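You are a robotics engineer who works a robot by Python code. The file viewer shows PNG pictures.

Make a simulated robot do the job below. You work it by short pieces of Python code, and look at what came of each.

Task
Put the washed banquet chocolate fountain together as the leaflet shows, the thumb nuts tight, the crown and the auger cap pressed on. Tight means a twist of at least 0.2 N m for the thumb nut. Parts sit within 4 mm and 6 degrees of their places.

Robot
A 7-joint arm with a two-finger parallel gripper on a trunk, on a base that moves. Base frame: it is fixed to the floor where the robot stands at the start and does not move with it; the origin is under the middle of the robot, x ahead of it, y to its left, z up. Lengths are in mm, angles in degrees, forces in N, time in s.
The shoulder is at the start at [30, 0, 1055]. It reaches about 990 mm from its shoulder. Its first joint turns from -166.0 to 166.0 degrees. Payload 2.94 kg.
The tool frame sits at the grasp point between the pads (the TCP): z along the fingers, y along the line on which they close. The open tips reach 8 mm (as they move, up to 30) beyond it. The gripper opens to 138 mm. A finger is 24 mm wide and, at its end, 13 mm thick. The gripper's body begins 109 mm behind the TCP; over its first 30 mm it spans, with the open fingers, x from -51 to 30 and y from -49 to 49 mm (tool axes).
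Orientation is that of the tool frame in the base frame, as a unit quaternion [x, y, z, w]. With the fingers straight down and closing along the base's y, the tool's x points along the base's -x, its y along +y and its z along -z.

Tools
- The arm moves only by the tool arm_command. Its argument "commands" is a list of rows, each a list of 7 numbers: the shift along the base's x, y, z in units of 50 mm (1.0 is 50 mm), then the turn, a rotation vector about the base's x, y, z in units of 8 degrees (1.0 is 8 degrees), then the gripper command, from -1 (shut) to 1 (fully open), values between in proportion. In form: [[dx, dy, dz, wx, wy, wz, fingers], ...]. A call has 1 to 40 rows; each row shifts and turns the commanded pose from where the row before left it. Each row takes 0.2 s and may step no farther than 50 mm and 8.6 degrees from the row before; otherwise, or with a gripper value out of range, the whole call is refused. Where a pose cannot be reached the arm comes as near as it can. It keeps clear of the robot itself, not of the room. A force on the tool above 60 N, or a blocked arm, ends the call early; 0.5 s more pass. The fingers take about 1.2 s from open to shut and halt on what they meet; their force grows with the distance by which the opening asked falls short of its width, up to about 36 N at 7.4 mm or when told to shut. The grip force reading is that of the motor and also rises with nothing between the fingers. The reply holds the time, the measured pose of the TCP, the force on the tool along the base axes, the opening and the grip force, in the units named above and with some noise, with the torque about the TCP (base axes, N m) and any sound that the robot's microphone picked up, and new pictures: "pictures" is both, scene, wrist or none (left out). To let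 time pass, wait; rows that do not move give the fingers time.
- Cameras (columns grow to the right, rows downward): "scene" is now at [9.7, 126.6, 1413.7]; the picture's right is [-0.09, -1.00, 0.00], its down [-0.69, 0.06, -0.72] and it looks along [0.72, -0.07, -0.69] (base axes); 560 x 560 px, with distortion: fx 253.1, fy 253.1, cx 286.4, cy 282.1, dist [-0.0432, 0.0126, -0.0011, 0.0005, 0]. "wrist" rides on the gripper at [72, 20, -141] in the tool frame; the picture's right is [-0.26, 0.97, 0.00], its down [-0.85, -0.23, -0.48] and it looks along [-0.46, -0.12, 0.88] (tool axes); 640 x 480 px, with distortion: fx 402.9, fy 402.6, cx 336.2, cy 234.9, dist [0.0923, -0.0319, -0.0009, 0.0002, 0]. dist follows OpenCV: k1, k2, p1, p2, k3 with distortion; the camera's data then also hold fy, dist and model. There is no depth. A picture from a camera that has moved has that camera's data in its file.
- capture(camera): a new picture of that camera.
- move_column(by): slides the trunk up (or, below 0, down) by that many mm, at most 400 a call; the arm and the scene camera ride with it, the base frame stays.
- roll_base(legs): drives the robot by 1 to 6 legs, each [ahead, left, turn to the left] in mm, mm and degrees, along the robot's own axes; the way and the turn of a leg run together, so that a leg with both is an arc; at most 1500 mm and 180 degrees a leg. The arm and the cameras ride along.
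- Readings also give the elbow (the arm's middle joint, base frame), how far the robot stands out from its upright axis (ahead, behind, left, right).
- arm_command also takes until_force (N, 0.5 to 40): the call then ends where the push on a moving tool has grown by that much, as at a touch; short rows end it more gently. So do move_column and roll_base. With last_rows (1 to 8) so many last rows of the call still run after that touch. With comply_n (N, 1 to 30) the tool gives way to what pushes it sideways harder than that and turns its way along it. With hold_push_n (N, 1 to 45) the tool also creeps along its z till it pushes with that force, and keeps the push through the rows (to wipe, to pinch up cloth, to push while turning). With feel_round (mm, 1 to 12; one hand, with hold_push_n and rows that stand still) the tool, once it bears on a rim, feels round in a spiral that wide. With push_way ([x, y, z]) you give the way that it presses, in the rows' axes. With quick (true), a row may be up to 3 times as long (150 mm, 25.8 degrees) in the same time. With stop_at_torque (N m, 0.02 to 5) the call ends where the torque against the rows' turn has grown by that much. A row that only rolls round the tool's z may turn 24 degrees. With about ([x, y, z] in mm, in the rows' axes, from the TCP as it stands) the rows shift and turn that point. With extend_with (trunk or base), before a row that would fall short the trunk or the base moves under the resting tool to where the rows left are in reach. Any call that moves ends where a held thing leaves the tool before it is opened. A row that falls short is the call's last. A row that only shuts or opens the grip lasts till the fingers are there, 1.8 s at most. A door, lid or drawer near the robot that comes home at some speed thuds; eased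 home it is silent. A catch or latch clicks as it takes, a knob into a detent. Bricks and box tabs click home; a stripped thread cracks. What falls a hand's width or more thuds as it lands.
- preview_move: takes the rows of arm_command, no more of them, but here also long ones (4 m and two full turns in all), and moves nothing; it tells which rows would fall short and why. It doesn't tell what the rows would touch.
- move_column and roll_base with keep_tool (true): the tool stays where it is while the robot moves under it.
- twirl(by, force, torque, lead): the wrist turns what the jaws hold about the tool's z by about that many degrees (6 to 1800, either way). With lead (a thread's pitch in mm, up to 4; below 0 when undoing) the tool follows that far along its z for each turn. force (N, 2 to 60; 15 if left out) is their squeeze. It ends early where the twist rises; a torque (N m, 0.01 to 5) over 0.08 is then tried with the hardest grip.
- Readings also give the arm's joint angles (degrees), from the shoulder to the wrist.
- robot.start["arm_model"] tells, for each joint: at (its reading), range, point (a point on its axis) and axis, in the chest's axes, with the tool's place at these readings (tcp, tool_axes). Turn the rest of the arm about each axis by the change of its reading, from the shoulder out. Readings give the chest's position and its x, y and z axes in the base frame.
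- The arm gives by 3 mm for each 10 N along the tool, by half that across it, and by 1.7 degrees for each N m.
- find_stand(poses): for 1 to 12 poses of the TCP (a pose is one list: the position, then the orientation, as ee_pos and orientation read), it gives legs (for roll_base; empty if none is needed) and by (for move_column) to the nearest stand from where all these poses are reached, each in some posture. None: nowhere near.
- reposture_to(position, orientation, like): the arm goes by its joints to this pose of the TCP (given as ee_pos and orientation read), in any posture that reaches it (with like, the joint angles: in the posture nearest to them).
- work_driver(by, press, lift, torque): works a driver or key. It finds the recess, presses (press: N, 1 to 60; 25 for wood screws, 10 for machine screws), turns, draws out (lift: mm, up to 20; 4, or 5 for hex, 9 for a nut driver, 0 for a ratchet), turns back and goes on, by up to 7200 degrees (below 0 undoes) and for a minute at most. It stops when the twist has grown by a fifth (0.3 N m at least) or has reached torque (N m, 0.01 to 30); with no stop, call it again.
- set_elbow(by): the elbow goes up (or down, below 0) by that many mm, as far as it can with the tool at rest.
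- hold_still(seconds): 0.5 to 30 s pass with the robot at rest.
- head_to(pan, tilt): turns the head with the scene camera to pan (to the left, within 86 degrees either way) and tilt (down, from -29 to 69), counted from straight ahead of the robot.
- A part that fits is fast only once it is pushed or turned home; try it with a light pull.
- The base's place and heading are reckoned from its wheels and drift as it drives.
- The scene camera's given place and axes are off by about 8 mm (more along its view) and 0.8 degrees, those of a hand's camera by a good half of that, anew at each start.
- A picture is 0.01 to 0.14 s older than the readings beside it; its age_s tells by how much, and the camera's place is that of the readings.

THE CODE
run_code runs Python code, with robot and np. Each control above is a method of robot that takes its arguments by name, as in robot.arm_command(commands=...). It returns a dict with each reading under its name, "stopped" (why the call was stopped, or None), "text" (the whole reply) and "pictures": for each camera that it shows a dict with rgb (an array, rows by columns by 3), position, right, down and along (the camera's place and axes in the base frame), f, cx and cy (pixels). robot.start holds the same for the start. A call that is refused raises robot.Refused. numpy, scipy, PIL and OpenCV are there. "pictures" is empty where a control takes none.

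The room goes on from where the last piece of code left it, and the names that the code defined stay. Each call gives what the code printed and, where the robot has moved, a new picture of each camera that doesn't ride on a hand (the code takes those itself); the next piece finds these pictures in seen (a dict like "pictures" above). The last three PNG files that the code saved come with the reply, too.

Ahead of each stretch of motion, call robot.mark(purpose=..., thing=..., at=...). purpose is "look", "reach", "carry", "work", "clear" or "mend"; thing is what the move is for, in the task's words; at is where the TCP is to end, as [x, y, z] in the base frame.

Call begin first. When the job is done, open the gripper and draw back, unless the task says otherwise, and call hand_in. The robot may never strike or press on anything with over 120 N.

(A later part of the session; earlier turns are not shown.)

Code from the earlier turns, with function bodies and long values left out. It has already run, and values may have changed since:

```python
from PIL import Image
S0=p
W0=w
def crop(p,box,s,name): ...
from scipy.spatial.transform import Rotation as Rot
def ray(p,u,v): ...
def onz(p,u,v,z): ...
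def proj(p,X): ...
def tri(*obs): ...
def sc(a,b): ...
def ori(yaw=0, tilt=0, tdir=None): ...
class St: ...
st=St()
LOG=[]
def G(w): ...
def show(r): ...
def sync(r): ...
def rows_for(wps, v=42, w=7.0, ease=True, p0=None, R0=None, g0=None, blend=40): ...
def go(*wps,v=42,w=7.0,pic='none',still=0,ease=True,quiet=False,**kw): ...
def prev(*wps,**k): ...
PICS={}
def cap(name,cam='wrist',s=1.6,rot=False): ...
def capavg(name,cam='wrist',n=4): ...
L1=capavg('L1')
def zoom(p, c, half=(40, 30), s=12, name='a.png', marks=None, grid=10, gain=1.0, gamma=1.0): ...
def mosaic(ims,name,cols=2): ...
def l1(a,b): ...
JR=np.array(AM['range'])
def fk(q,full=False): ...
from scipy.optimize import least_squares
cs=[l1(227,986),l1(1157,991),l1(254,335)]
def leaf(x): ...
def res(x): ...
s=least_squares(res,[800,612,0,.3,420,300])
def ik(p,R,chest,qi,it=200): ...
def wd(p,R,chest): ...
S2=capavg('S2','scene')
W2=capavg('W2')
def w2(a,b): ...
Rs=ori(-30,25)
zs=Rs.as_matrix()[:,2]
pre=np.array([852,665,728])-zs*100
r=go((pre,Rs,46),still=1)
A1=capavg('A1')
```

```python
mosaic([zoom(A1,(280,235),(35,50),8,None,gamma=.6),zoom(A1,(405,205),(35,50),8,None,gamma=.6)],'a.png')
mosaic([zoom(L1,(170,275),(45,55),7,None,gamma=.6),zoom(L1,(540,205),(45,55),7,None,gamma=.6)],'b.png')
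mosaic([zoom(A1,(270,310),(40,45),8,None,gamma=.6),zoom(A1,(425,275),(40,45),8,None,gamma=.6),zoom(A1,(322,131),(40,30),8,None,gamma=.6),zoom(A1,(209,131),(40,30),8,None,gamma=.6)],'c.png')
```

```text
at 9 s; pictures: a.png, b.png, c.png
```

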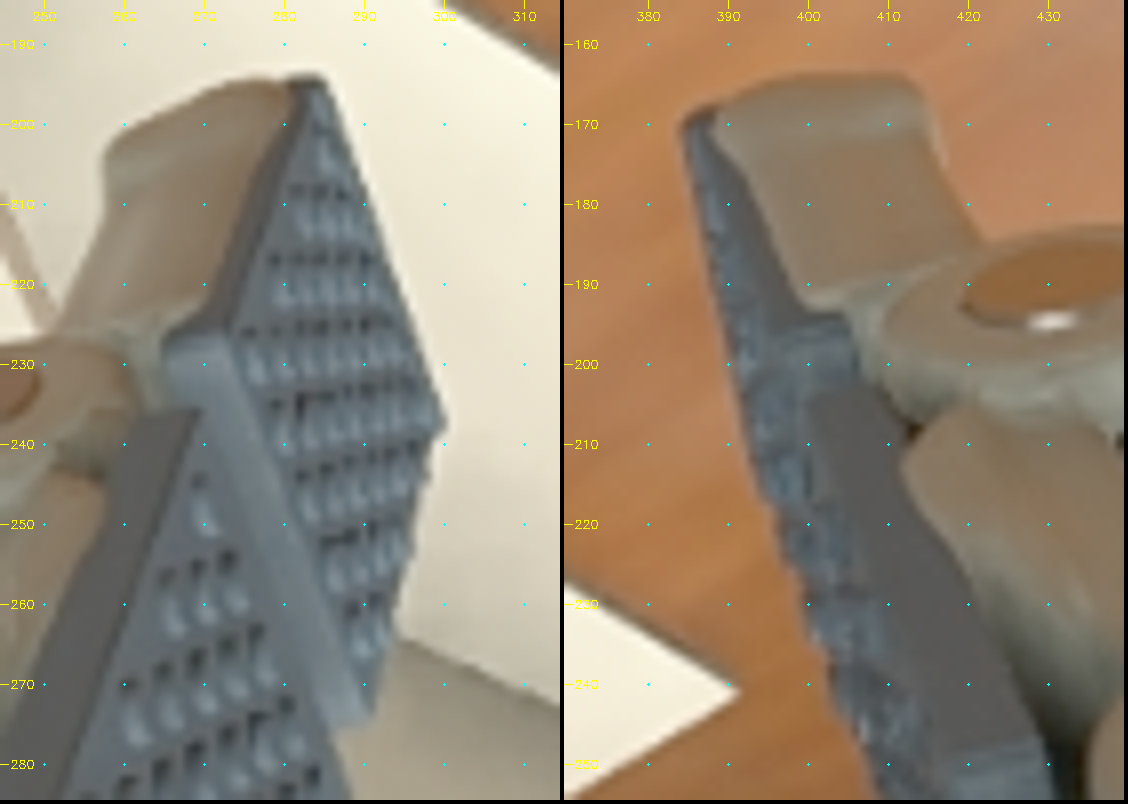

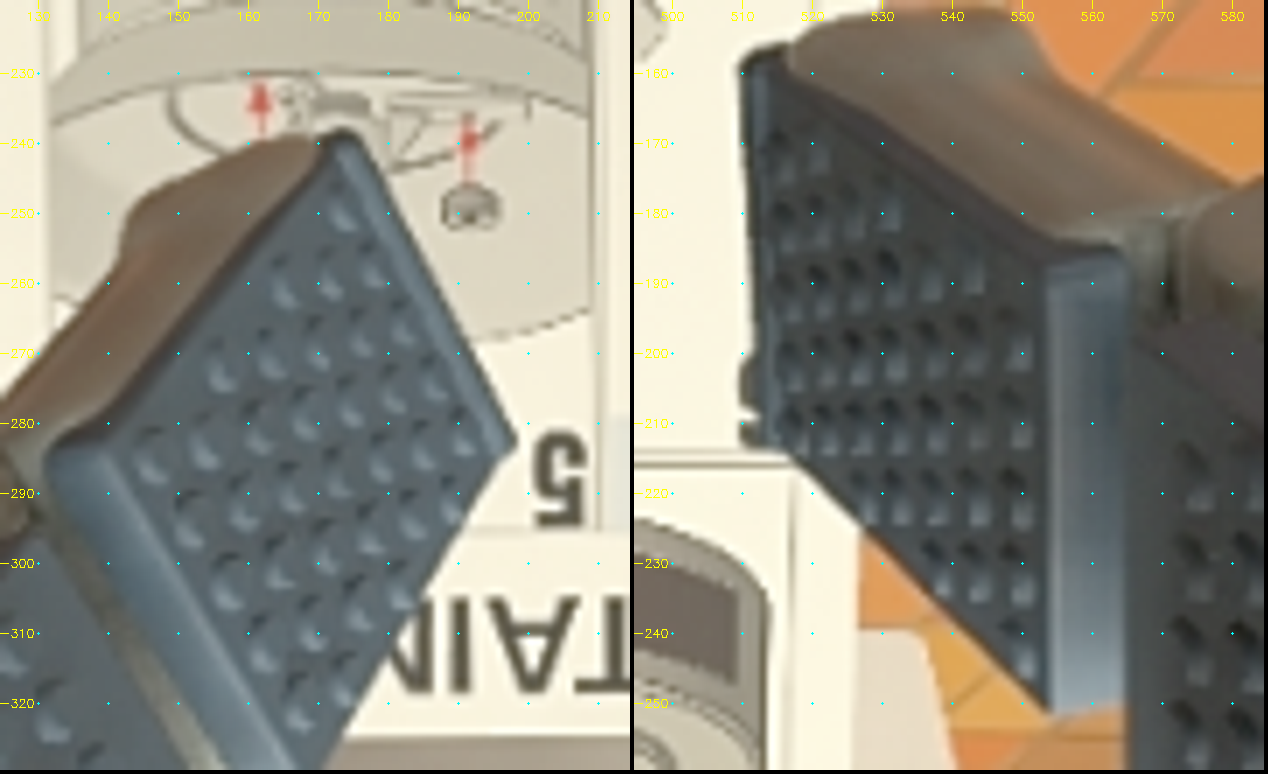

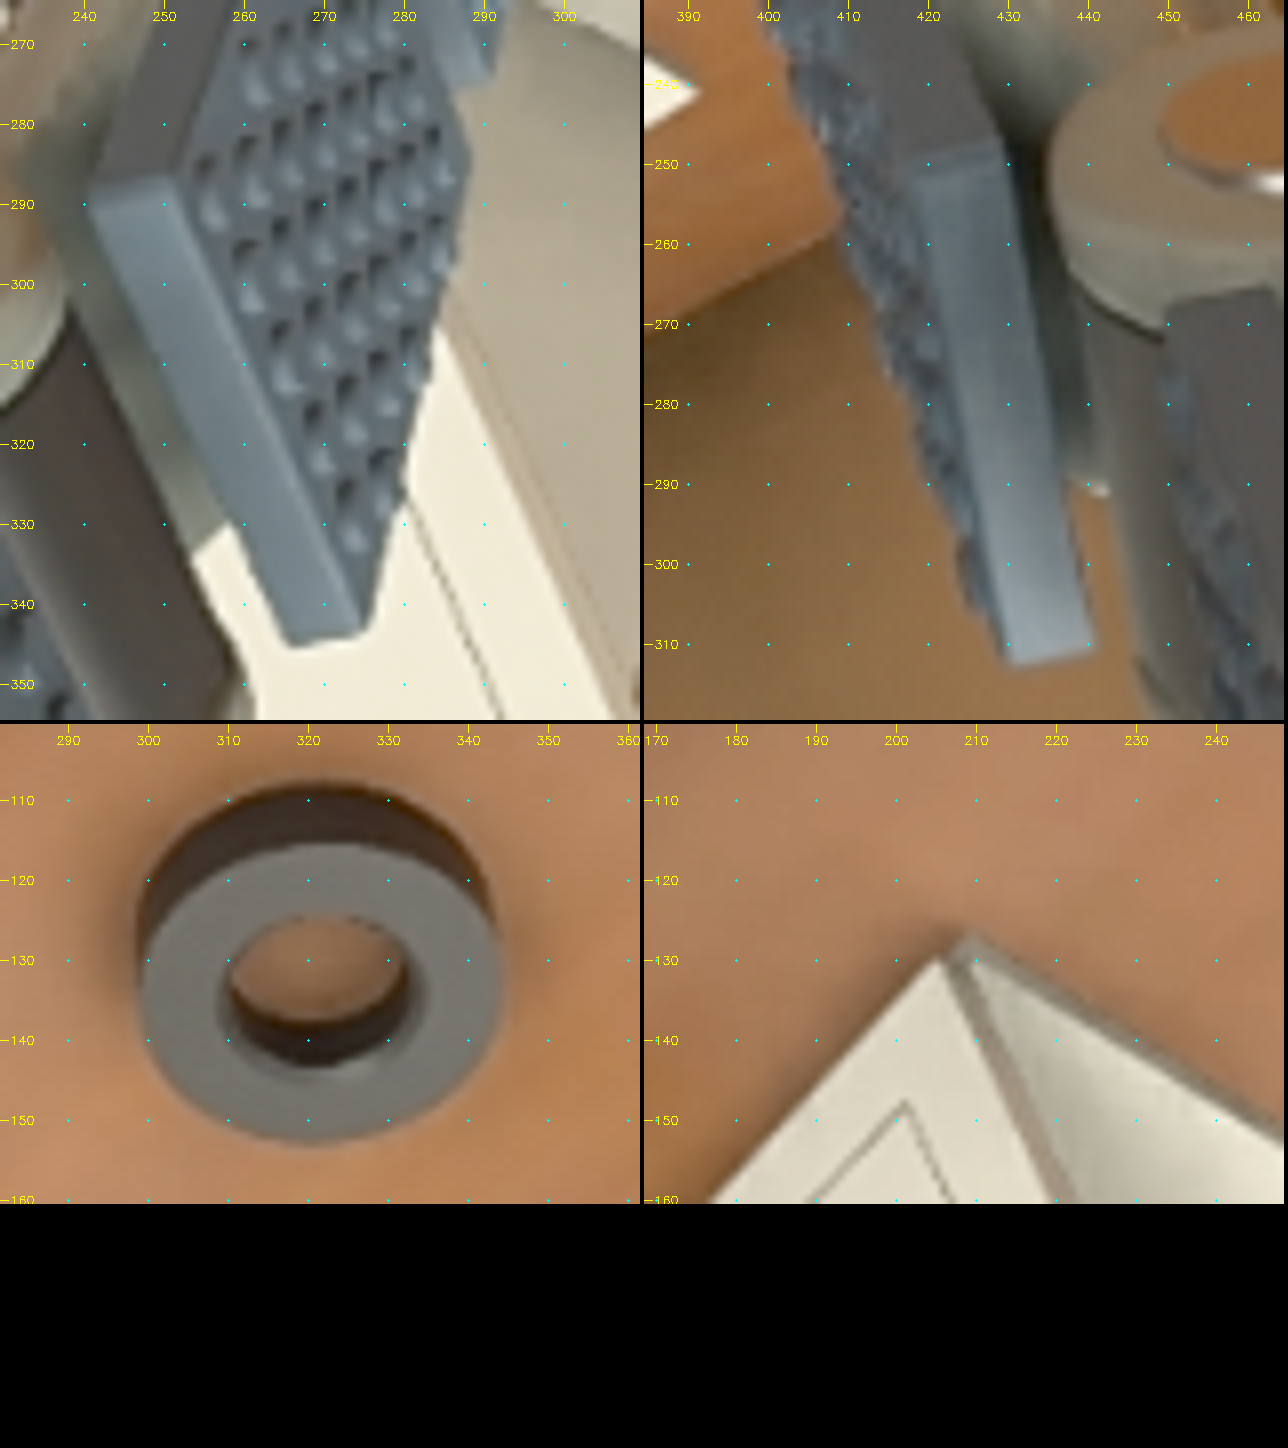

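```python
def toolcam(p):
    R=Rot.from_quat(p['q']).as_matrix()
    return R.T@(p['position']-p['ee']),R.T@np.stack([p['right'],p['down'],p['along']],1)
for p in (L1,W2,A1): print(*[np.round(x,4) for x in toolcam(p)],p['q'])
TC0=np.mean([toolcam(p)[0] for p in (L1,W2,A1)],0);RC0=toolcam({**W0,'q':[0,1,0,0],'ee':np.array(robot.start['ee_pos'])})[1]
RC0=Rot.from_matrix(np.mean([toolcam(p)[1] for p in (L1,W2,A1)],0)).as_matrix()
def corr(p,d):
    R=np.stack([p['right'],p['down'],p['along']],1);R=Rot.from_matrix(R).as_matrix()
    q=dict(p);q['position']=p['position']+R@d[:3];R2=R@Rot.from_rotvec(np.radians(d[3:6])).as_matrix()
    q['right'],q['down'],q['along']=R2.T;return q
TCAM={**{k:W0[k] for k in('f','fy','cx','cy','dist')},'position':TC0,'right':RC0[:,0],'down':RC0[:,1],'along':RC0[:,2]}
padobs=[(45.9,-1,1,0,284.8,194.2),(45.9,-1,-1,0,300.3,238),(45.9,-1,1,1,273,227),(45.9,-1,-1,1,291,274),(45.9,-1,1,2,250.5,287),(45.9,-1,-1,2,275.5,343.5),
(45.9,1,1,0,384,169.5),(45.9,1,1,1,398,196),(45.9,1,1,2,418,251),(45.9,1,-1,2,430,312.5),
(138,-1,1,0,175,238),(138,-1,-1,0,198.3,282.5),(138,-1,1,1,140,283.5),(138,1,1,0,509.5,158.5),(138,1,-1,0,513,213),(138,1,1,1,553.5,187),(138,1,-1,1,554,251.5)]
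def padres(d,x):
    a,z46,z138,l1_,l2_,o0,o1,o2=x;c=corr(TCAM,d);out=[]
    for w,sy,sx,k,u,v in padobs:
        z=(z46 if w<100 else z138)-[0,l1_,l2_][k]
        out.append(proj(c,[sx*a,sy*(w/2+[o0,o1,o2][k]),z])[0]-[u,v])
    return np.concatenate(out+[[(z138-8)/.7,o0/.7,o1/.7,o2/1.5]])
def res(x): return np.concatenate([padres(x[:6],x[6:])/.7,x[:3]/3,x[3:6]/.3])
s=least_squares(res,[0,0,0,0,0,0,12,25,8,28,60,0,0,0]);print(s.x.round(2),s.fun.round(1));DW=s.x[:6].copy();PADX=s.x[6:].copy()
print('sd',np.sqrt(np.diag(np.linalg.inv(s.jac.T@s.jac))).round(2))
for d in (DW*0,DW):
  print(tri((corr(A1,d),321.4,134.2),(corr(L1,d),557,77.5),(corr(W0,d),622.3,334.3)),onz(corr(A1,d),321.4,134.2,708),onz(corr(A1,d),205.5,129.7,703),onz(corr(L1,d),*l1(227,986),703))
```

```text
[  73.1906   19.9757 -139.7147] [[-0.2625 -0.8486 -0.4594]
 [ 0.9649 -0.2302 -0.1261]
 [ 0.0012 -0.4764  0.8792]] [-0.126, 0.946, -0.039, 0.297]
[  72.7623   20.0251 -140.3917] [[-0.2623 -0.8493 -0.4581]
 [ 0.965  -0.2303 -0.1254]
 [ 0.001  -0.475   0.8799]] [-0.129, 0.945, -0.038, 0.298]
[  72.67     20.5528 -141.3088] [[-2.614e-01 -8.487e-01 -4.597e-01]
 [ 9.652e-01 -2.304e-01 -1.237e-01]
 [-9.000e-04 -4.761e-01  8.794e-01]] [0.254, 0.943, -0.057, 0.209]
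[-2.620e+00 -6.700e-01 -2.440e+00 -9.000e-02  1.500e-01 -4.500e-01
  1.173e+01  2.906e+01  8.050e+00  3.124e+01  7.108e+01  3.000e-02
  1.560e+00  2.580e+00] [ 0.8  0.   0.4 -0.6 -0.5 -1.1  0.1  0.8  0.5  0.2  0.3  0.2  0.   0.5
 -2.2  1.2 -0.2 -0.7  0.3  0.4  0.4  1.1  0.2  0.6 -0.9 -1.1  0.7 -0.8
  0.1 -1.  -0.1  1.2  0.1 -0.7  0.1  0.1  3.2  2.5 -0.9 -0.2 -0.8 -0.3
  0.5 -1.5]
sd [0.35 0.76 0.71 0.24 0.12 0.08 0.09 0.65 0.48 0.42 0.71 0.21 0.19 0.15]
(array([848.8, 661.7, 709.3]), [2.2, 3.3, 3.5]) [847.23259627 662.38963714 708.        ] [793.81531037 614.31665963 703.        ] [798.5053805  620.73279092 703.        ]
(array([845.5, 661.3, 709.8]), [1.7, 1.2, 1.0]) [844.64484126 661.3763105  708.        ] [791.3968576  612.48321859 703.        ] [795.28538732 617.45740714 703.        ]
at 9 s; pictures: none, as the robot has not moved
```

```python
def C(p): return corr(p,DW)
robot.mark(purpose='reach',thing='shaft seal',at=[839.2,664.5,732.5])
r=go(([839.2,664.5,757],Rs,42),v=30,still=2)
A2=capavg('A2',n=6)
ps=[robot.capture(camera='wrist')['pictures']['wrist'] for i in range(6)]
print(np.std([p['position'] for p in ps],0),np.std([p['along'] for p in ps],0))
c=proj(C(A2),[844.6,661.4,708])[0];print(c)
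Image.fromarray(A2['rgb']).resize((1280,960),Image.LANCZOS).save('w.png')
zoom(A2,c,(50,40),10,'a.png',marks=[c],gamma=.6);
```

```text
t 10.9 stop None | p [838.1, 665.8, 756.5] z [ 0.362 -0.217 -0.907] yaw -30.2 | F [0.0, 0.1, 0.6] T [0.03, -0.03, 0.0] | w 41.7 gf 0.2 | J [-23.8, 65.7, 8.7, 58.9, -39.9, 48.6, 82.1]
   >> ['mean force: [0.18, -0.08, -0.18]', "joints allow a turn about the tool's z of: [130.0, -260.0]"]
[0. 0. 0.] [0.00000000e+00 1.11022302e-16 0.00000000e+00]
[329.42940063 159.59878414]
at 11 s; pictures: scene, w.png, a.png
```

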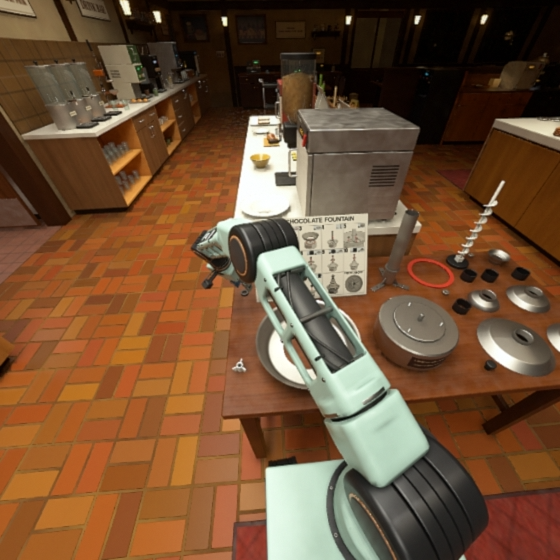

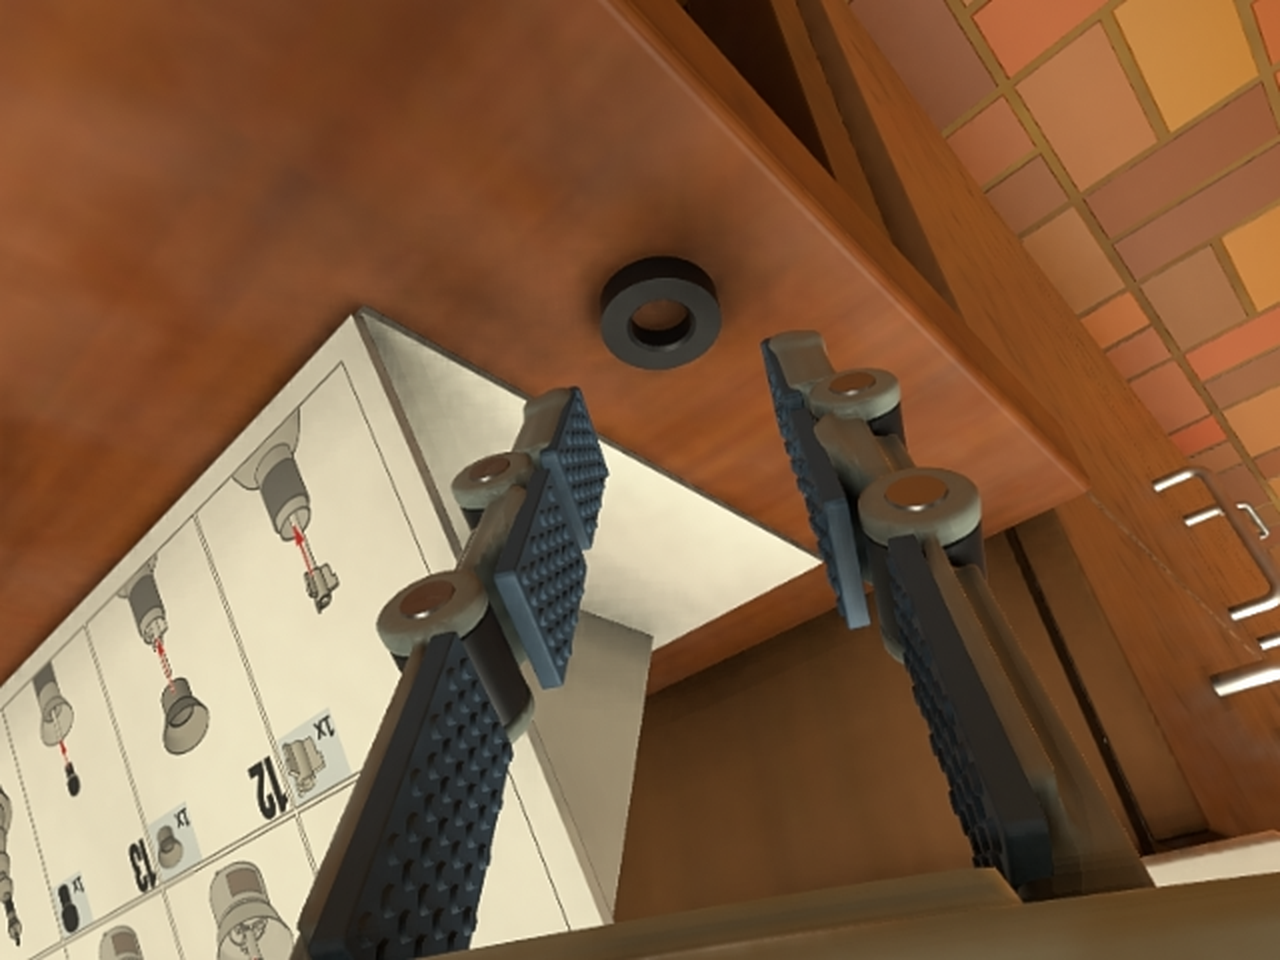

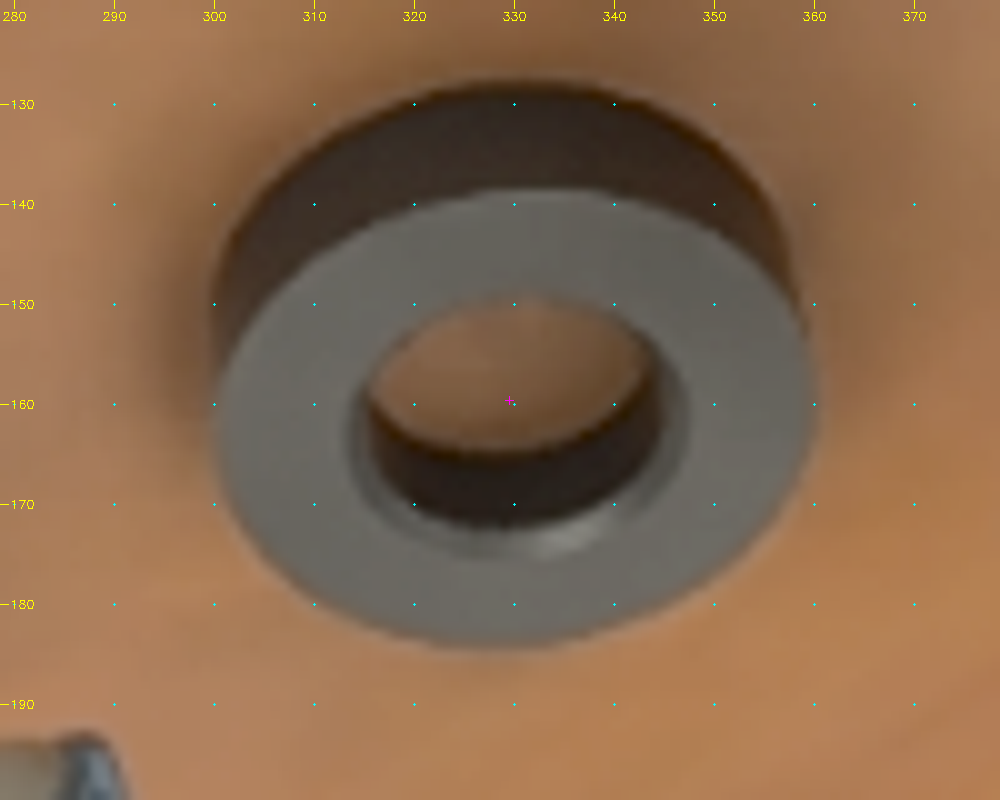

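```python
from scipy.ndimage import map_coordinates, gaussian_filter
def capavg(name,cam='wrist',n=1):
    p=robot.capture(camera=cam)['pictures'][cam];p['ee']=np.array(st.r['ee_pos']);p['q']=st.r['orientation'];p['w']=st.r['gripper_width'];PICS[name]=p
    return p
def circ(c,r,th=None,n=(0,0,1)):
    th=np.linspace(0,2*np.pi,73) if th is None else np.radians(np.asarray(th,float))
    n=np.array(n,float);n/=np.linalg.norm(n);e1=np.array([1,0,0])-n*n[0];e1/=np.linalg.norm(e1);e2=np.cross(n,e1)
    return np.array(c,float)+r*(np.outer(np.cos(th),e1)+np.outer(np.sin(th),e2))
def edges(p,P,P2,rng=3,thr=4,pol=0,sig=.6):
    # P: 3D pts on curve, P2: slightly advanced along the curve. returns idx, measured px, normals
    key='_g%.1f'%sig
    if key not in p: p[key]=gaussian_filter(p['rgb'].astype(float),(sig,sig,0))
    im=p[key];a=proj(p,P);b=proj(p,P2);t=b-a;t/=np.linalg.norm(t,axis=1)[:,None]+1e-12;nn=np.stack([t[:,1],-t[:,0]],1)
    ss=np.arange(-rng-.5,rng+.51,.25);out=[]
    for i in range(len(a)):
        q=a[i]+ss[:,None]*nn[i]
        if q.min()<1 or q[:,0].max()>im.shape[1]-2 or q[:,1].max()>im.shape[0]-2: continue
        v=np.stack([np.mean([map_coordinates(im[:,:,k],[q[:,1]+o*t[i,1],q[:,0]+o*t[i,0]],order=1) for o in(-.7,0,.7)],0) for k in range(3)],1)
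        d=v[4:]-v[:-4];g=np.linalg.norm(d,axis=1)/1.73
        if pol: g=g*(np.sign(d.sum(1))==pol)
        s2=ss[2:-2];j=np.argmax(g*np.exp(-.5*(s2/(rng*1.2))**2))
        if g[j]<thr or j==0 or j==len(g)-1: continue
        lo=max(j-3,0);hi=min(j+4,len(g));wt=np.clip(g[lo:hi]-.6*g[j],0,None)
        out.append((i,*(a[i]+nn[i]*(s2[lo:hi]*wt).sum()/wt.sum()),*nn[i]))
    return np.array(out).reshape(-1,5)
def fitc(model,x0,rngs=(4,2.5,1.5),prior=None,thr=4,verbose=True,fs=.4):
    # model(x)-> list of (pic,centre,radius,thetas[,normal[,pol]])
    x=np.array(x0,float)
    for rg in rngs:
        E=[]
        for m in model(x):
            p,c,r,th=m[:4];n=m[4] if len(m)>4 and m[4] is not None else (0,0,1);pol=m[5] if len(m)>5 else 0
            E.append(edges(p,circ(c,r,th,n),circ(c,r,np.array(th)+.5,n),rg,thr,pol))
        def res(x):
            o=[]
            for m,e in zip(model(x),E):
                if len(e)==0: continue
                p,c,r,th=m[:4];n=m[4] if len(m)>4 and m[4] is not None else (0,0,1)
                a=proj(p,circ(c,r,np.array(th)[e[:,0].astype(int)],n));o.append(((a-e[:,1:3])*e[:,3:5]).sum(1))
            if prior is not None: o.append(np.atleast_1d(prior(x)))
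            return np.concatenate(o)
        s=least_squares(res,x,loss='soft_l1',f_scale=fs,x_scale='jac');x=s.x
    if verbose: print('fit',x.round(2),'n',[len(e) for e in E],'med',np.median(np.abs(s.fun)).round(2),'rms',np.sqrt(np.mean(s.fun**2)).round(2))
    fitc.E=E;fitc.s=s
    return x
def curves(model,x,p):
    return [proj(m[0],circ(m[1],m[2],m[3],m[4] if len(m)>4 and m[4] is not None else (0,0,1))) for m in model(x) if m[0] is p]
a1,a2=C(A1),C(A2);TH=np.arange(0,360,6)
def m(x): return [(p,x[:3],x[3],TH) for p in(a1,a2)]+[(p,[x[0],x[1],x[4]],x[3],np.arange(80,220,6)) for p in(a1,a2)]
x=fitc(m,[845,661,708,15,700])
mosaic([zoom(p,proj(p,x[:3])[0],(40,36),8,None,marks=curves(m,x,p),gamma=.6) for p in(a1,a2)],'a.png')
print(tri((a1,205.5,129.7),(a2,177,157)))
```

```text
fit [838.29 666.74 719.23  13.89 712.01] n [60, 60, 24, 24] med 0.28 rms 0.32
(array([791.5, 613.8, 705.2]), [0.8, 0.8])
at 11 s; pictures: a.png
```

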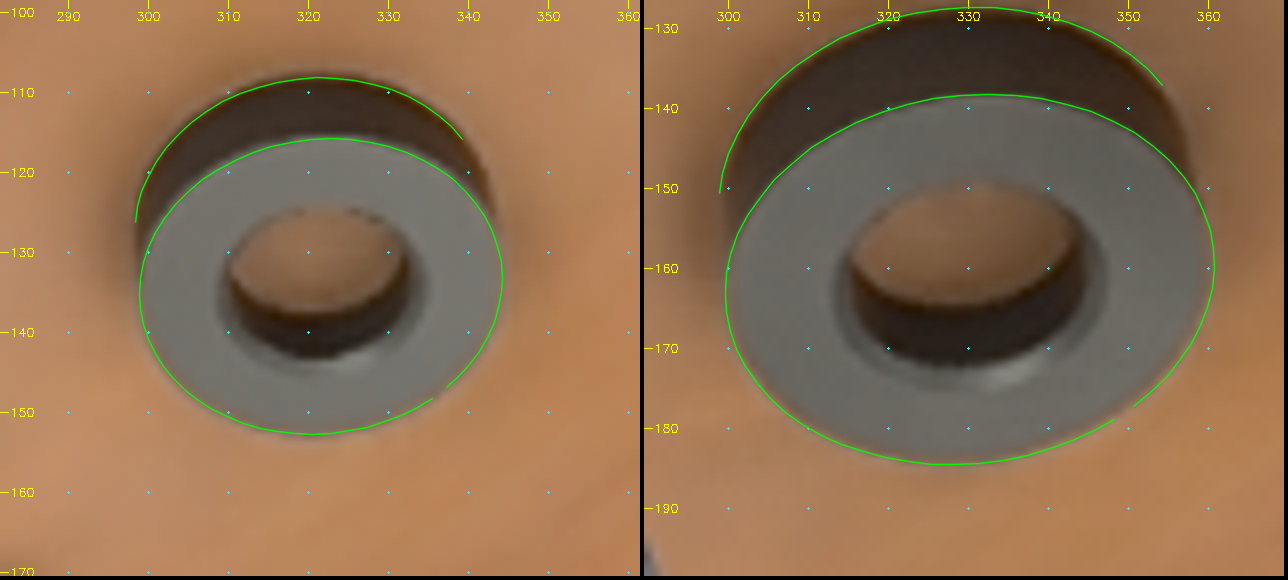

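```python
rs=[robot.arm_command(commands=[[0,0,0,0,0,0,st.g]],pictures='wrist') for i in range(6)]
for r in rs:
    p=r['pictures']['wrist'];print(r['time'],r['ee_pos'],r['orientation'],p['position'],p['along'],r['chest position'],r['robot x, y, heading'],r['contact_force'],r['torque'])
print(st.p,st.R.as_quat(),A2['position'],A2['along'])
print([float(np.abs(r['pictures']['wrist']['rgb'].astype(float)-A2['rgb']).mean()) for r in rs])
```

```text
11.2 [838.1, 665.8, 756.5] [0.254, 0.943, -0.059, 0.208] [742.4 746.1 855. ] [ 0.6175 -0.5062 -0.602 ] [138.3, 415.2, 1055.0] [142.2, 417.5, 0.3] [-0.3, 0.4, -0.1] [0.01, -0.03, 0.01]
11.5 [838.1, 665.8, 756.6] [0.254, 0.943, -0.059, 0.208] [742.4 746.1 855. ] [ 0.6175 -0.5062 -0.602 ] [138.3, 415.2, 1055.0] [142.2, 417.5, 0.3] [-0.6, 0.3, 0.5] [0.02, -0.01, 0.03]
11.8 [838.1, 665.8, 756.5] [0.254, 0.943, -0.059, 0.208] [742.4 746.1 855. ] [ 0.6174 -0.5062 -0.602 ] [138.3, 415.2, 1055.0] [142.2, 417.5, 0.3] [0.6, -0.4, 0.6] [0.01, -0.04, 0.0]
12.1 [838.1, 665.8, 756.5] [0.254, 0.943, -0.059, 0.208] [742.4 746.1 855. ] [ 0.6174 -0.5062 -0.602 ] [138.3, 415.2, 1055.0] [142.2, 417.5, 0.3] [-0.1, -0.1, -0.5] [-0.01, 0.01, 0.06]
12.4 [838.1, 665.8, 756.5] [0.254, 0.943, -0.059, 0.208] [742.4 746.1 854.9] [ 0.6174 -0.5063 -0.602 ] [138.3, 415.2, 1055.0] [142.2, 417.5, 0.3] [-0.2, 0.8, -0.3] [0.01, -0.01, 0.02]
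12.7 [838.1, 665.8, 756.5] [0.254, 0.943, -0.059, 0.208] [742.4 746.1 855. ] [ 0.6174 -0.5062 -0.602 ] [138.3, 415.2, 1055.0] [142.2, 417.5, 0.3] [0.0, -0.5, -0.2] [0.03, -0.03, 0.03]
[839.2 664.5 757. ] [ 0.252684    0.94302953 -0.05601869  0.20906461] [742.5 746.1 854.9] [ 0.6174 -0.5062 -0.602 ]
[1.3751692708333334, 1.8708257378472222, 4.922231987847222, 4.689000651041667, 1.3064279513888888, 7.397917751736111]
at 13 s; pictures: scene
```

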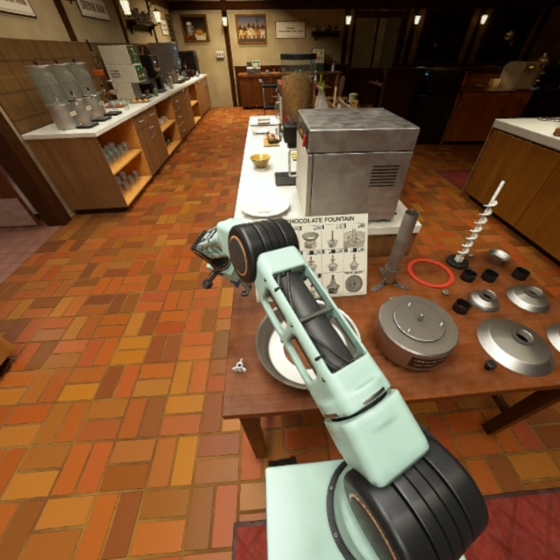

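```python
st.r=rs[-1]
print(toolcam(A2)); 
r=go(([839.8,663.6,728],None,42),v=5,ease=False,until_force=2.5)
A3=capavg('A3');a3=C(A3)
Image.fromarray(A3['rgb']).resize((1280,960),Image.LANCZOS).save('w.png')
def tipcorner(r,sx=1,zt=29.3): 
    return np.array(r['ee_pos'])+Rot.from_quat(r['orientation']).apply([sx*11.7,0,zt])
print(tipcorner(r))
```

```text
(array([  69.95151073,   20.71503333, -141.2362685 ]), array([[-0.26035208, -0.84871812, -0.46026078],
       [ 0.96559442, -0.22933038, -0.12326268],
       [-0.00103026, -0.47643641,  0.87908562]]))
t 14.6 stop stopped in row 6: the force on the tool changed by as much as was asked; the commanded pose now lies on the row's line, as far along as the tool got | p [839.6, 664.8, 733.2] z [ 0.362 -0.217 -0.907] yaw -30.2 | F [-0.2, -0.4, 0.7] T [0.05, 0.01, -0.02] | w 41.7 gf 0.1 | J [-24.2, 68.4, 7.8, 57.8, -40.1, 46.9, 82.8]
   >> ["joints allow a turn about the tool's z of: [130.0, -260.0]", "stopped in row 6: the force on the tool changed by as much as was asked; the commanded pose now lies on the row's line, as far along as the tool got"]
[841.03121388 663.76189603 701.69993703]
at 15 s; pictures: scene, w.png
```

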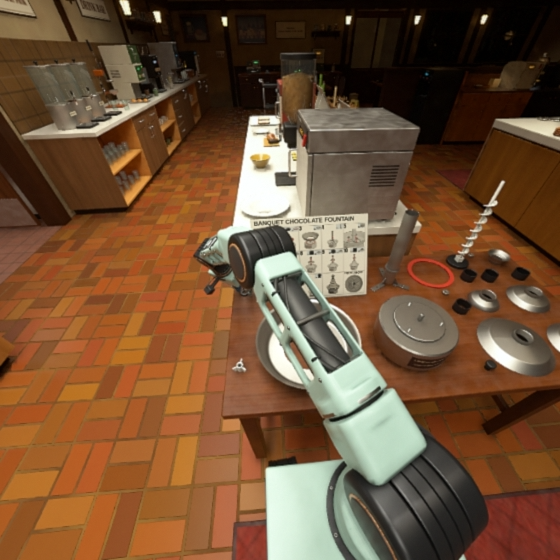

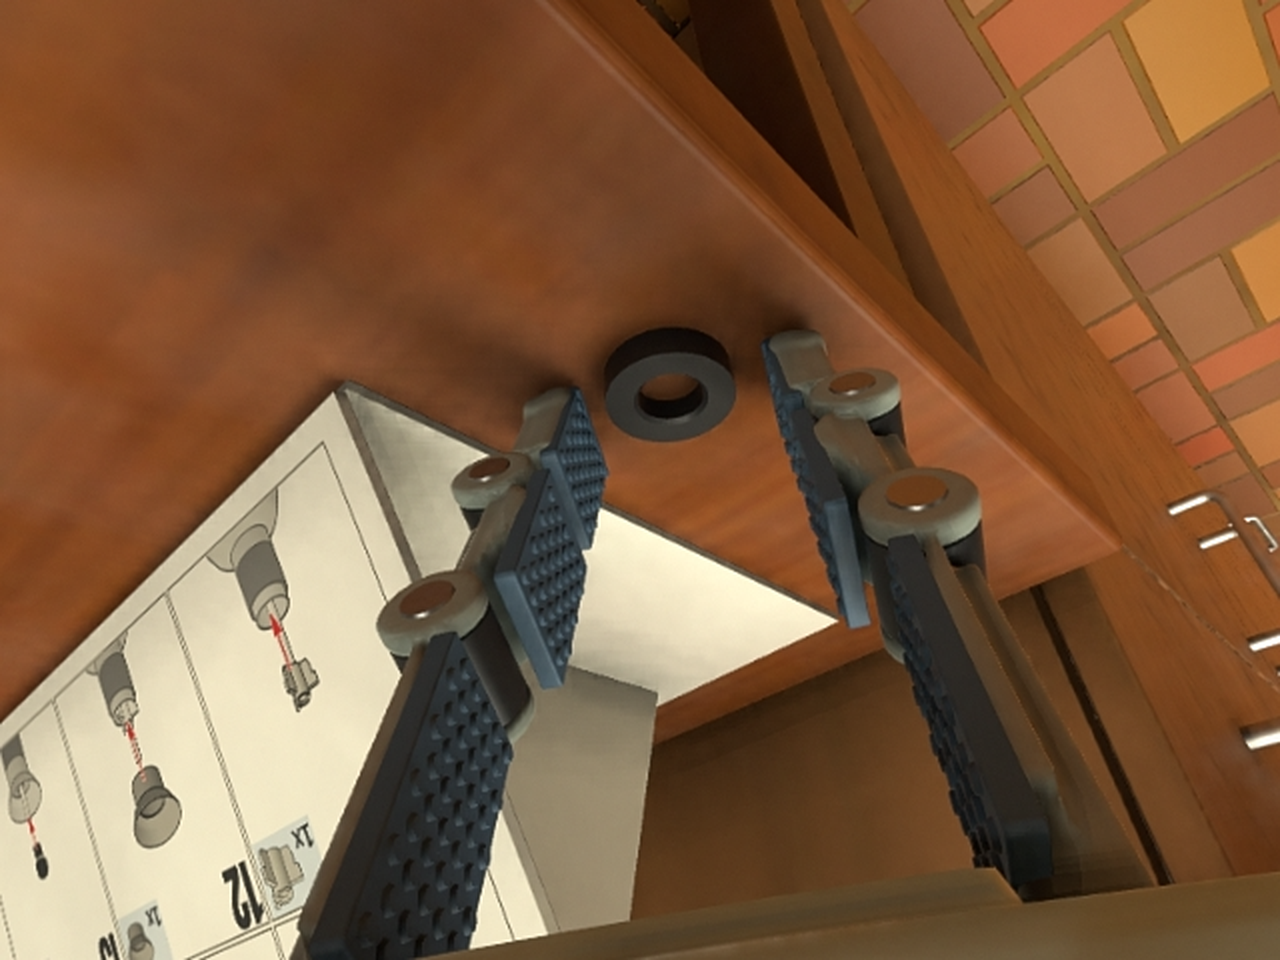

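```python
r2=robot.arm_command(commands=[[0,0,0,0,0,0,st.g]],pictures='wrist');show(r2)
p=r2['pictures']['wrist'];p['ee']=np.array(r2['ee_pos']);p['q']=r2['orientation']
print(toolcam(A3)[0],toolcam(p)[0],A3['position'],p['position'])
for rr in (LOG[0],LOG[1],LOG[2],LOG[3],r2):
    print(rr['ee_pos'],(fk(rr['joint angles'])[0]+rr['chest position']).round(1),rr['chest position'],rr['chest axes'],rr['robot x, y, heading'])
for q in (L1,W2,A1,A2,A3): print(q['ee'],q['position'],q['age_s'],toolcam(q)[0].round(1))
def m1(p): return lambda x:[(p,[x[0],x[1],708.5],x[2],TH),(p,[x[0],x[1],x[3]],x[2],np.arange(80,220,6))]
for q in (a1,a2,a3): fitc(m1(q),[845,661,15,700.5])
```

```text
t 14.9 stop None | p [839.6, 664.8, 733.2] z [ 0.362 -0.217 -0.907] yaw -30.2 | F [-0.8, -0.5, 0.1] T [0.04, 0.02, 0.0] | w 41.7 gf 0.1 | J [-24.2, 68.4, 7.8, 57.8, -40.1, 46.9, 82.9]
   >> ['mean force: [0.39, -0.1, 0.07]', "joints allow a turn about the tool's z of: [130.0, -260.0]"]
[  72.09403004   20.64181667 -139.80649569] [  72.13945688   20.72822421 -139.82817843] [742.8 745.7 829.4] [742.8 745.8 829.4]
[658.8, 421.1, 1001.2] [ 658.6  420.8 1000.7] [0.6, -0.2, 1055.3] [[1.0, 0.0, 0.0001], [0.0, 1.0, 0.0001], [-0.0001, -0.0001, 1.0]] [-1.6, -0.6, -0.1]
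[815.2, 688.0, 819.6] [816.9 683.  819.9] [138.3, 415.1, 1054.9] [[1.0, 0.005, 0.0], [-0.005, 1.0, 0.0001], [0.0, -0.0001, 1.0]] [142.2, 417.5, 0.3]
[838.1, 665.8, 756.5] [840.5 661.5 758.1] [138.3, 415.2, 1055.0] [[1.0, 0.005, 0.0], [-0.005, 1.0, 0.0], [0.0, 0.0, 1.0]] [142.2, 417.5, 0.3]
[839.6, 664.8, 733.2] [841.5 660.8 732.7] [138.3, 415.2, 1054.9] [[1.0, 0.005, 0.0001], [-0.005, 1.0, 0.0], [-0.0001, 0.0, 1.0]] [142.2, 417.5, 0.3]
[839.6, 664.8, 733.2] [841.6 660.8 732.8] [138.3, 415.2, 1055.0] [[1.0, 0.005, 0.0], [-0.005, 1.0, 0.0], [0.0, 0.0, 1.0]] [142.2, 417.5, 0.3]
[ 658.8  421.1 1001.2] [ 516.7  421.1 1072.5] 0.03 [  73.2   20.  -139.7]
[796.4 838.  999.8] [ 654.1  837.2 1071.6] 0.023 [  72.8   20.  -140.4]
[815.2 688.  819.6] [717.  769.  916.9] 0.032 [  72.7   20.6 -141.3]
[838.1 665.8 756.5] [742.5 746.1 854.9] 0.039 [  70.    20.7 -141.2]
[839.6 664.8 733.2] [742.8 745.7 829.4] 0.05 [  72.1   20.6 -139.8]
fit [845.07 661.23  14.86 700.71] n [60, 24] med 0.06 rms 0.12
fit [846.07 660.5   14.85 700.73] n [60, 24] med 0.06 rms 0.17
fit [845.05 661.2   14.76 700.72] n [60, 24] med 0.06 rms 0.09
at 15 s; pictures: scene
```

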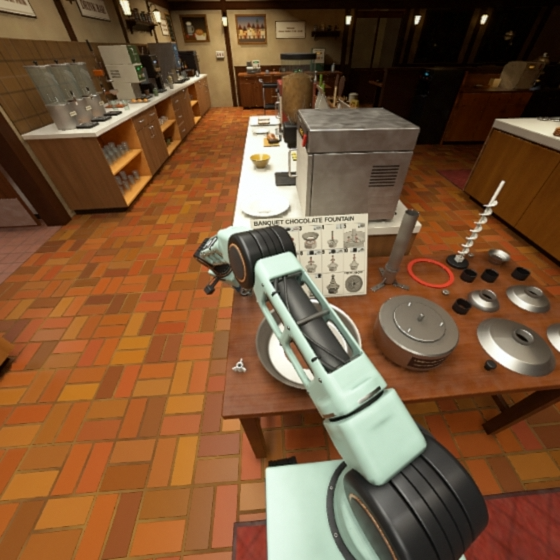

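```python
r=go((st.p+[0,0,0.5],None,24),still=2)
print(r['gripper_width'],r['grip_force'])
if 26<r['gripper_width']<32:
    robot.mark(purpose='carry',thing='shaft seal',at=[600,100,900])
    r=go(([825,675,780],None,None),([720,640,900],ori(-25,25),None))
    A4=capavg('A4');Image.fromarray(A4['rgb']).resize((1280,960),Image.LANCZOS).save('w.png')
```

```text
t 16.1 stop None | p [840.1, 664.4, 733.5] z [ 0.362 -0.217 -0.907] yaw -30.2 | F [0.9, 0.6, 0.5] T [-0.02, -0.01, -0.01] | w 28.2 gf 13.5 | J [-24.2, 68.2, 7.8, 58.0, -40.1, 46.9, 82.9]
   >> ['mean force: [0.04, -0.09, 0.29]', "joints allow a turn about the tool's z of: [130.0, -260.0]"]
28.2 13.5
t 17.9 stop None | p [719.8, 640.2, 900.0] z [ 0.384 -0.171 -0.907] yaw -24.9 | F [0.4, -0.4, 0.5] T [0.02, 0.01, 0.01] | w 28.2 gf 14.3 | J [-23.3, 33.5, 10.4, 95.1, -39.2, 43.9, 83.5]
   >> ["joints allow a turn about the tool's z of: [160.0, -270.0]"]
at 18 s; pictures: scene, w.png
```

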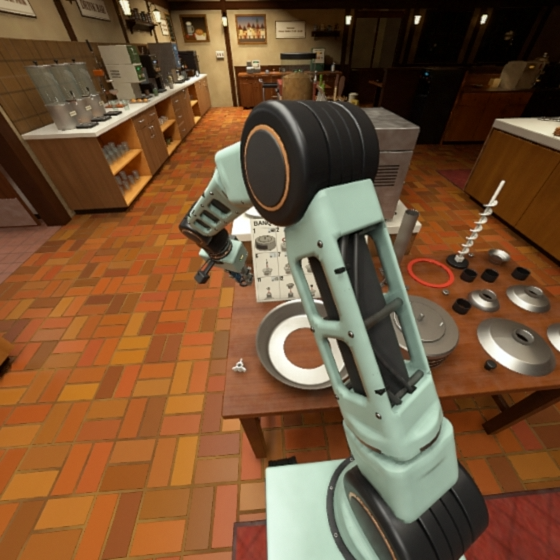

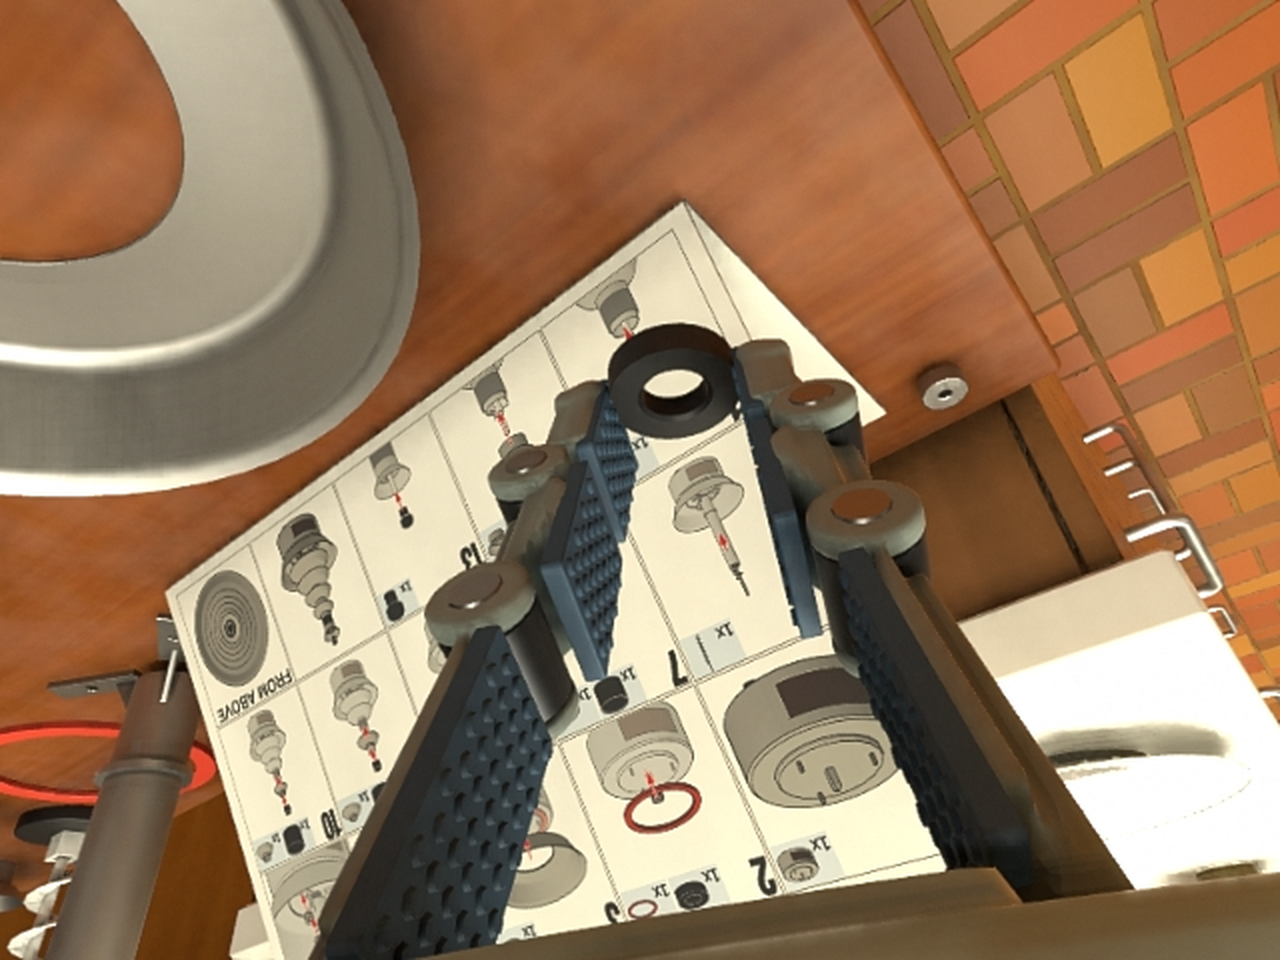

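```python
def drive(x,y,h=0,**kw):
    bx,by,bh=st.r['robot x, y, heading'];a=np.radians(bh);d=np.array([x-bx,y-by])
    leg=[float(d@[np.cos(a),np.sin(a)]),float(d@[-np.sin(a),np.cos(a)]),float(h-bh)]
    if abs(leg[2])<1: leg[2]=0
    r=robot.roll_base(legs=[leg],**kw);LOG.append(r);show(r);sync(r);print('base',r['robot x, y, heading'],r['chest position']);return r
robot.mark(purpose='carry',thing='shaft seal',at=[725,200,900])
drive(150,-25)
S3=capavg('S3','scene');A5=capavg('A5')
Image.fromarray(A5['rgb']).resize((1280,960),Image.LANCZOS).save('w.png')
def s2(a,b): return (150+(a+.5)/3.4-.5,150+(b+.5)/3.4-.5)
for k,a,b in [('tube top',(698,172),(890,212)),('shaft top',(687,490),(926,560)),('auger top',(1023,70),(1203,105)),('nut1',(878,435),(1005,482)),('cap',(915,652),(1158,724)),('stud far',(679,456),(884,518)),('tier1',(1048,564),(1272,628)),('tier4',(1001,441),(1150,489)),('crown',(1103,322),(1187,358)),('stab',(122,650),(305,731))]:
    print(k,tri((S0,*sc(*a)),(S2,*s2(*b))))
```

```text
t 22.2 stop None | p [726.7, 194.0, 898.9] z [ 0.384 -0.171 -0.907] yaw -24.9 | F [0.3, -0.5, 0.5] T [0.03, 0.01, 0.01] | w 28.2 gf 13.5 | J [-23.3, 33.6, 10.3, 95.1, -39.2, 43.9, 83.5]
base [146.4, -33.1, 0.4] [147.4, -31.1, 1053.0]
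tube top (array([ 852. ,   73.3, 1018.1]), [2.1, 2.1])
shaft top (array([575.5, 107. , 843.1]), [0.5, 0.5])
auger top (array([ 931.7, -276.7, 1080.7]), [2.6, 2.6])
nut1 (array([ 760.7, -124.6,  727.4]), [0.3, 0.3])
cap (array([456.6, -90.5, 737. ]), [1.5, 1.5])
stud far (array([638. , 111.2, 827.8]), [0.2, 0.2])
tier1 (array([ 521.3, -231.7,  767.9]), [1.5, 1.5])
tier4 (array([ 708.1, -249.2,  756.4]), [1.6, 1.6])
crown (array([ 928.8, -462.4,  751.3]), [1.5, 1.5])
stab (array([532.2, 648.2, 721.5]), [0.7, 0.7])
at 22 s; pictures: scene, w.png
```

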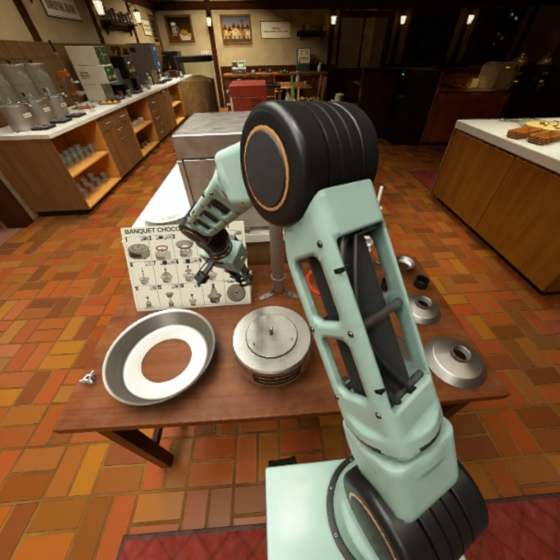

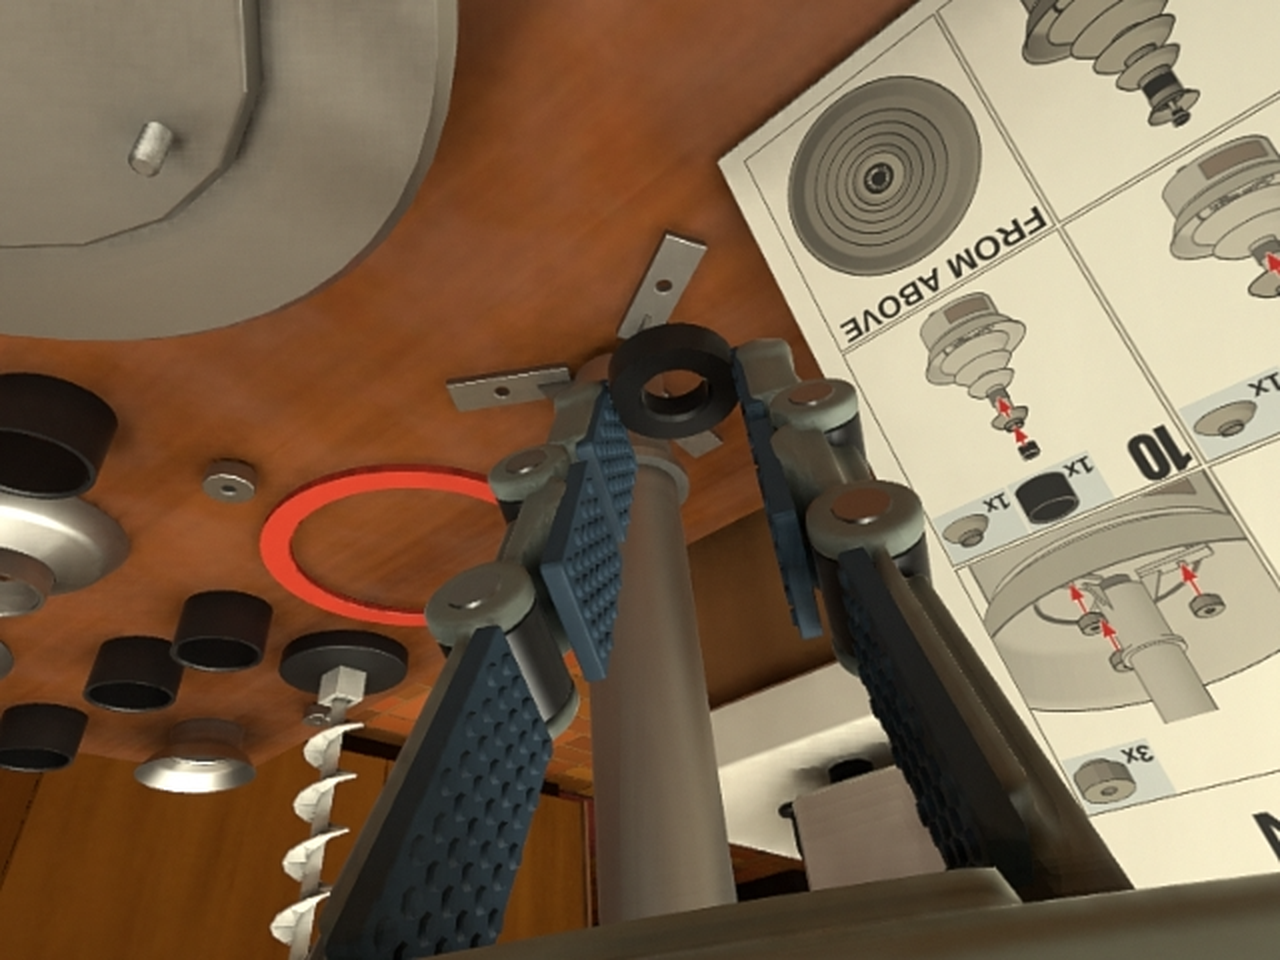

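```python
robot.mark(purpose='carry',thing='shaft seal',at=[578,105,900])
go(([615,145,925],ori(-10,25)),still=1)
A6=capavg('A6');Image.fromarray(A6['rgb']).resize((1280,960),Image.LANCZOS).save('a.png')
go(([578,105,900],ori(0,25)),v=25,still=1)
A7=capavg('A7');Image.fromarray(A7['rgb']).resize((1280,960),Image.LANCZOS).save('b.png')
```

```text
t 23.8 stop None | p [616.4, 148.6, 926.3] z [ 0.413 -0.077 -0.908] yaw -10.0 | F [-0.5, -0.1, 0.7] T [-0.05, -0.03, -0.01] | w 28.2 gf 14.4 | J [-19.1, 13.0, 13.1, 122.8, -39.4, 31.6, 73.6]
   >> ["joints allow a turn about the tool's z of: [190.0, -260.0]"]
t 25.1 stop None | p [579.9, 106.7, 901.4] z [ 0.418 -0.003 -0.908] yaw 0.1 | F [-0.5, -0.6, -0.2] T [0.02, 0.01, 0.01] | w 28.2 gf 13.6 | J [-13.6, 7.8, 12.2, 135.3, -40.7, 19.1, 62.3]
   >> ["joints allow a turn about the tool's z of: [210.0, -260.0]"]
at 25 s; pictures: scene, a.png, b.png
```

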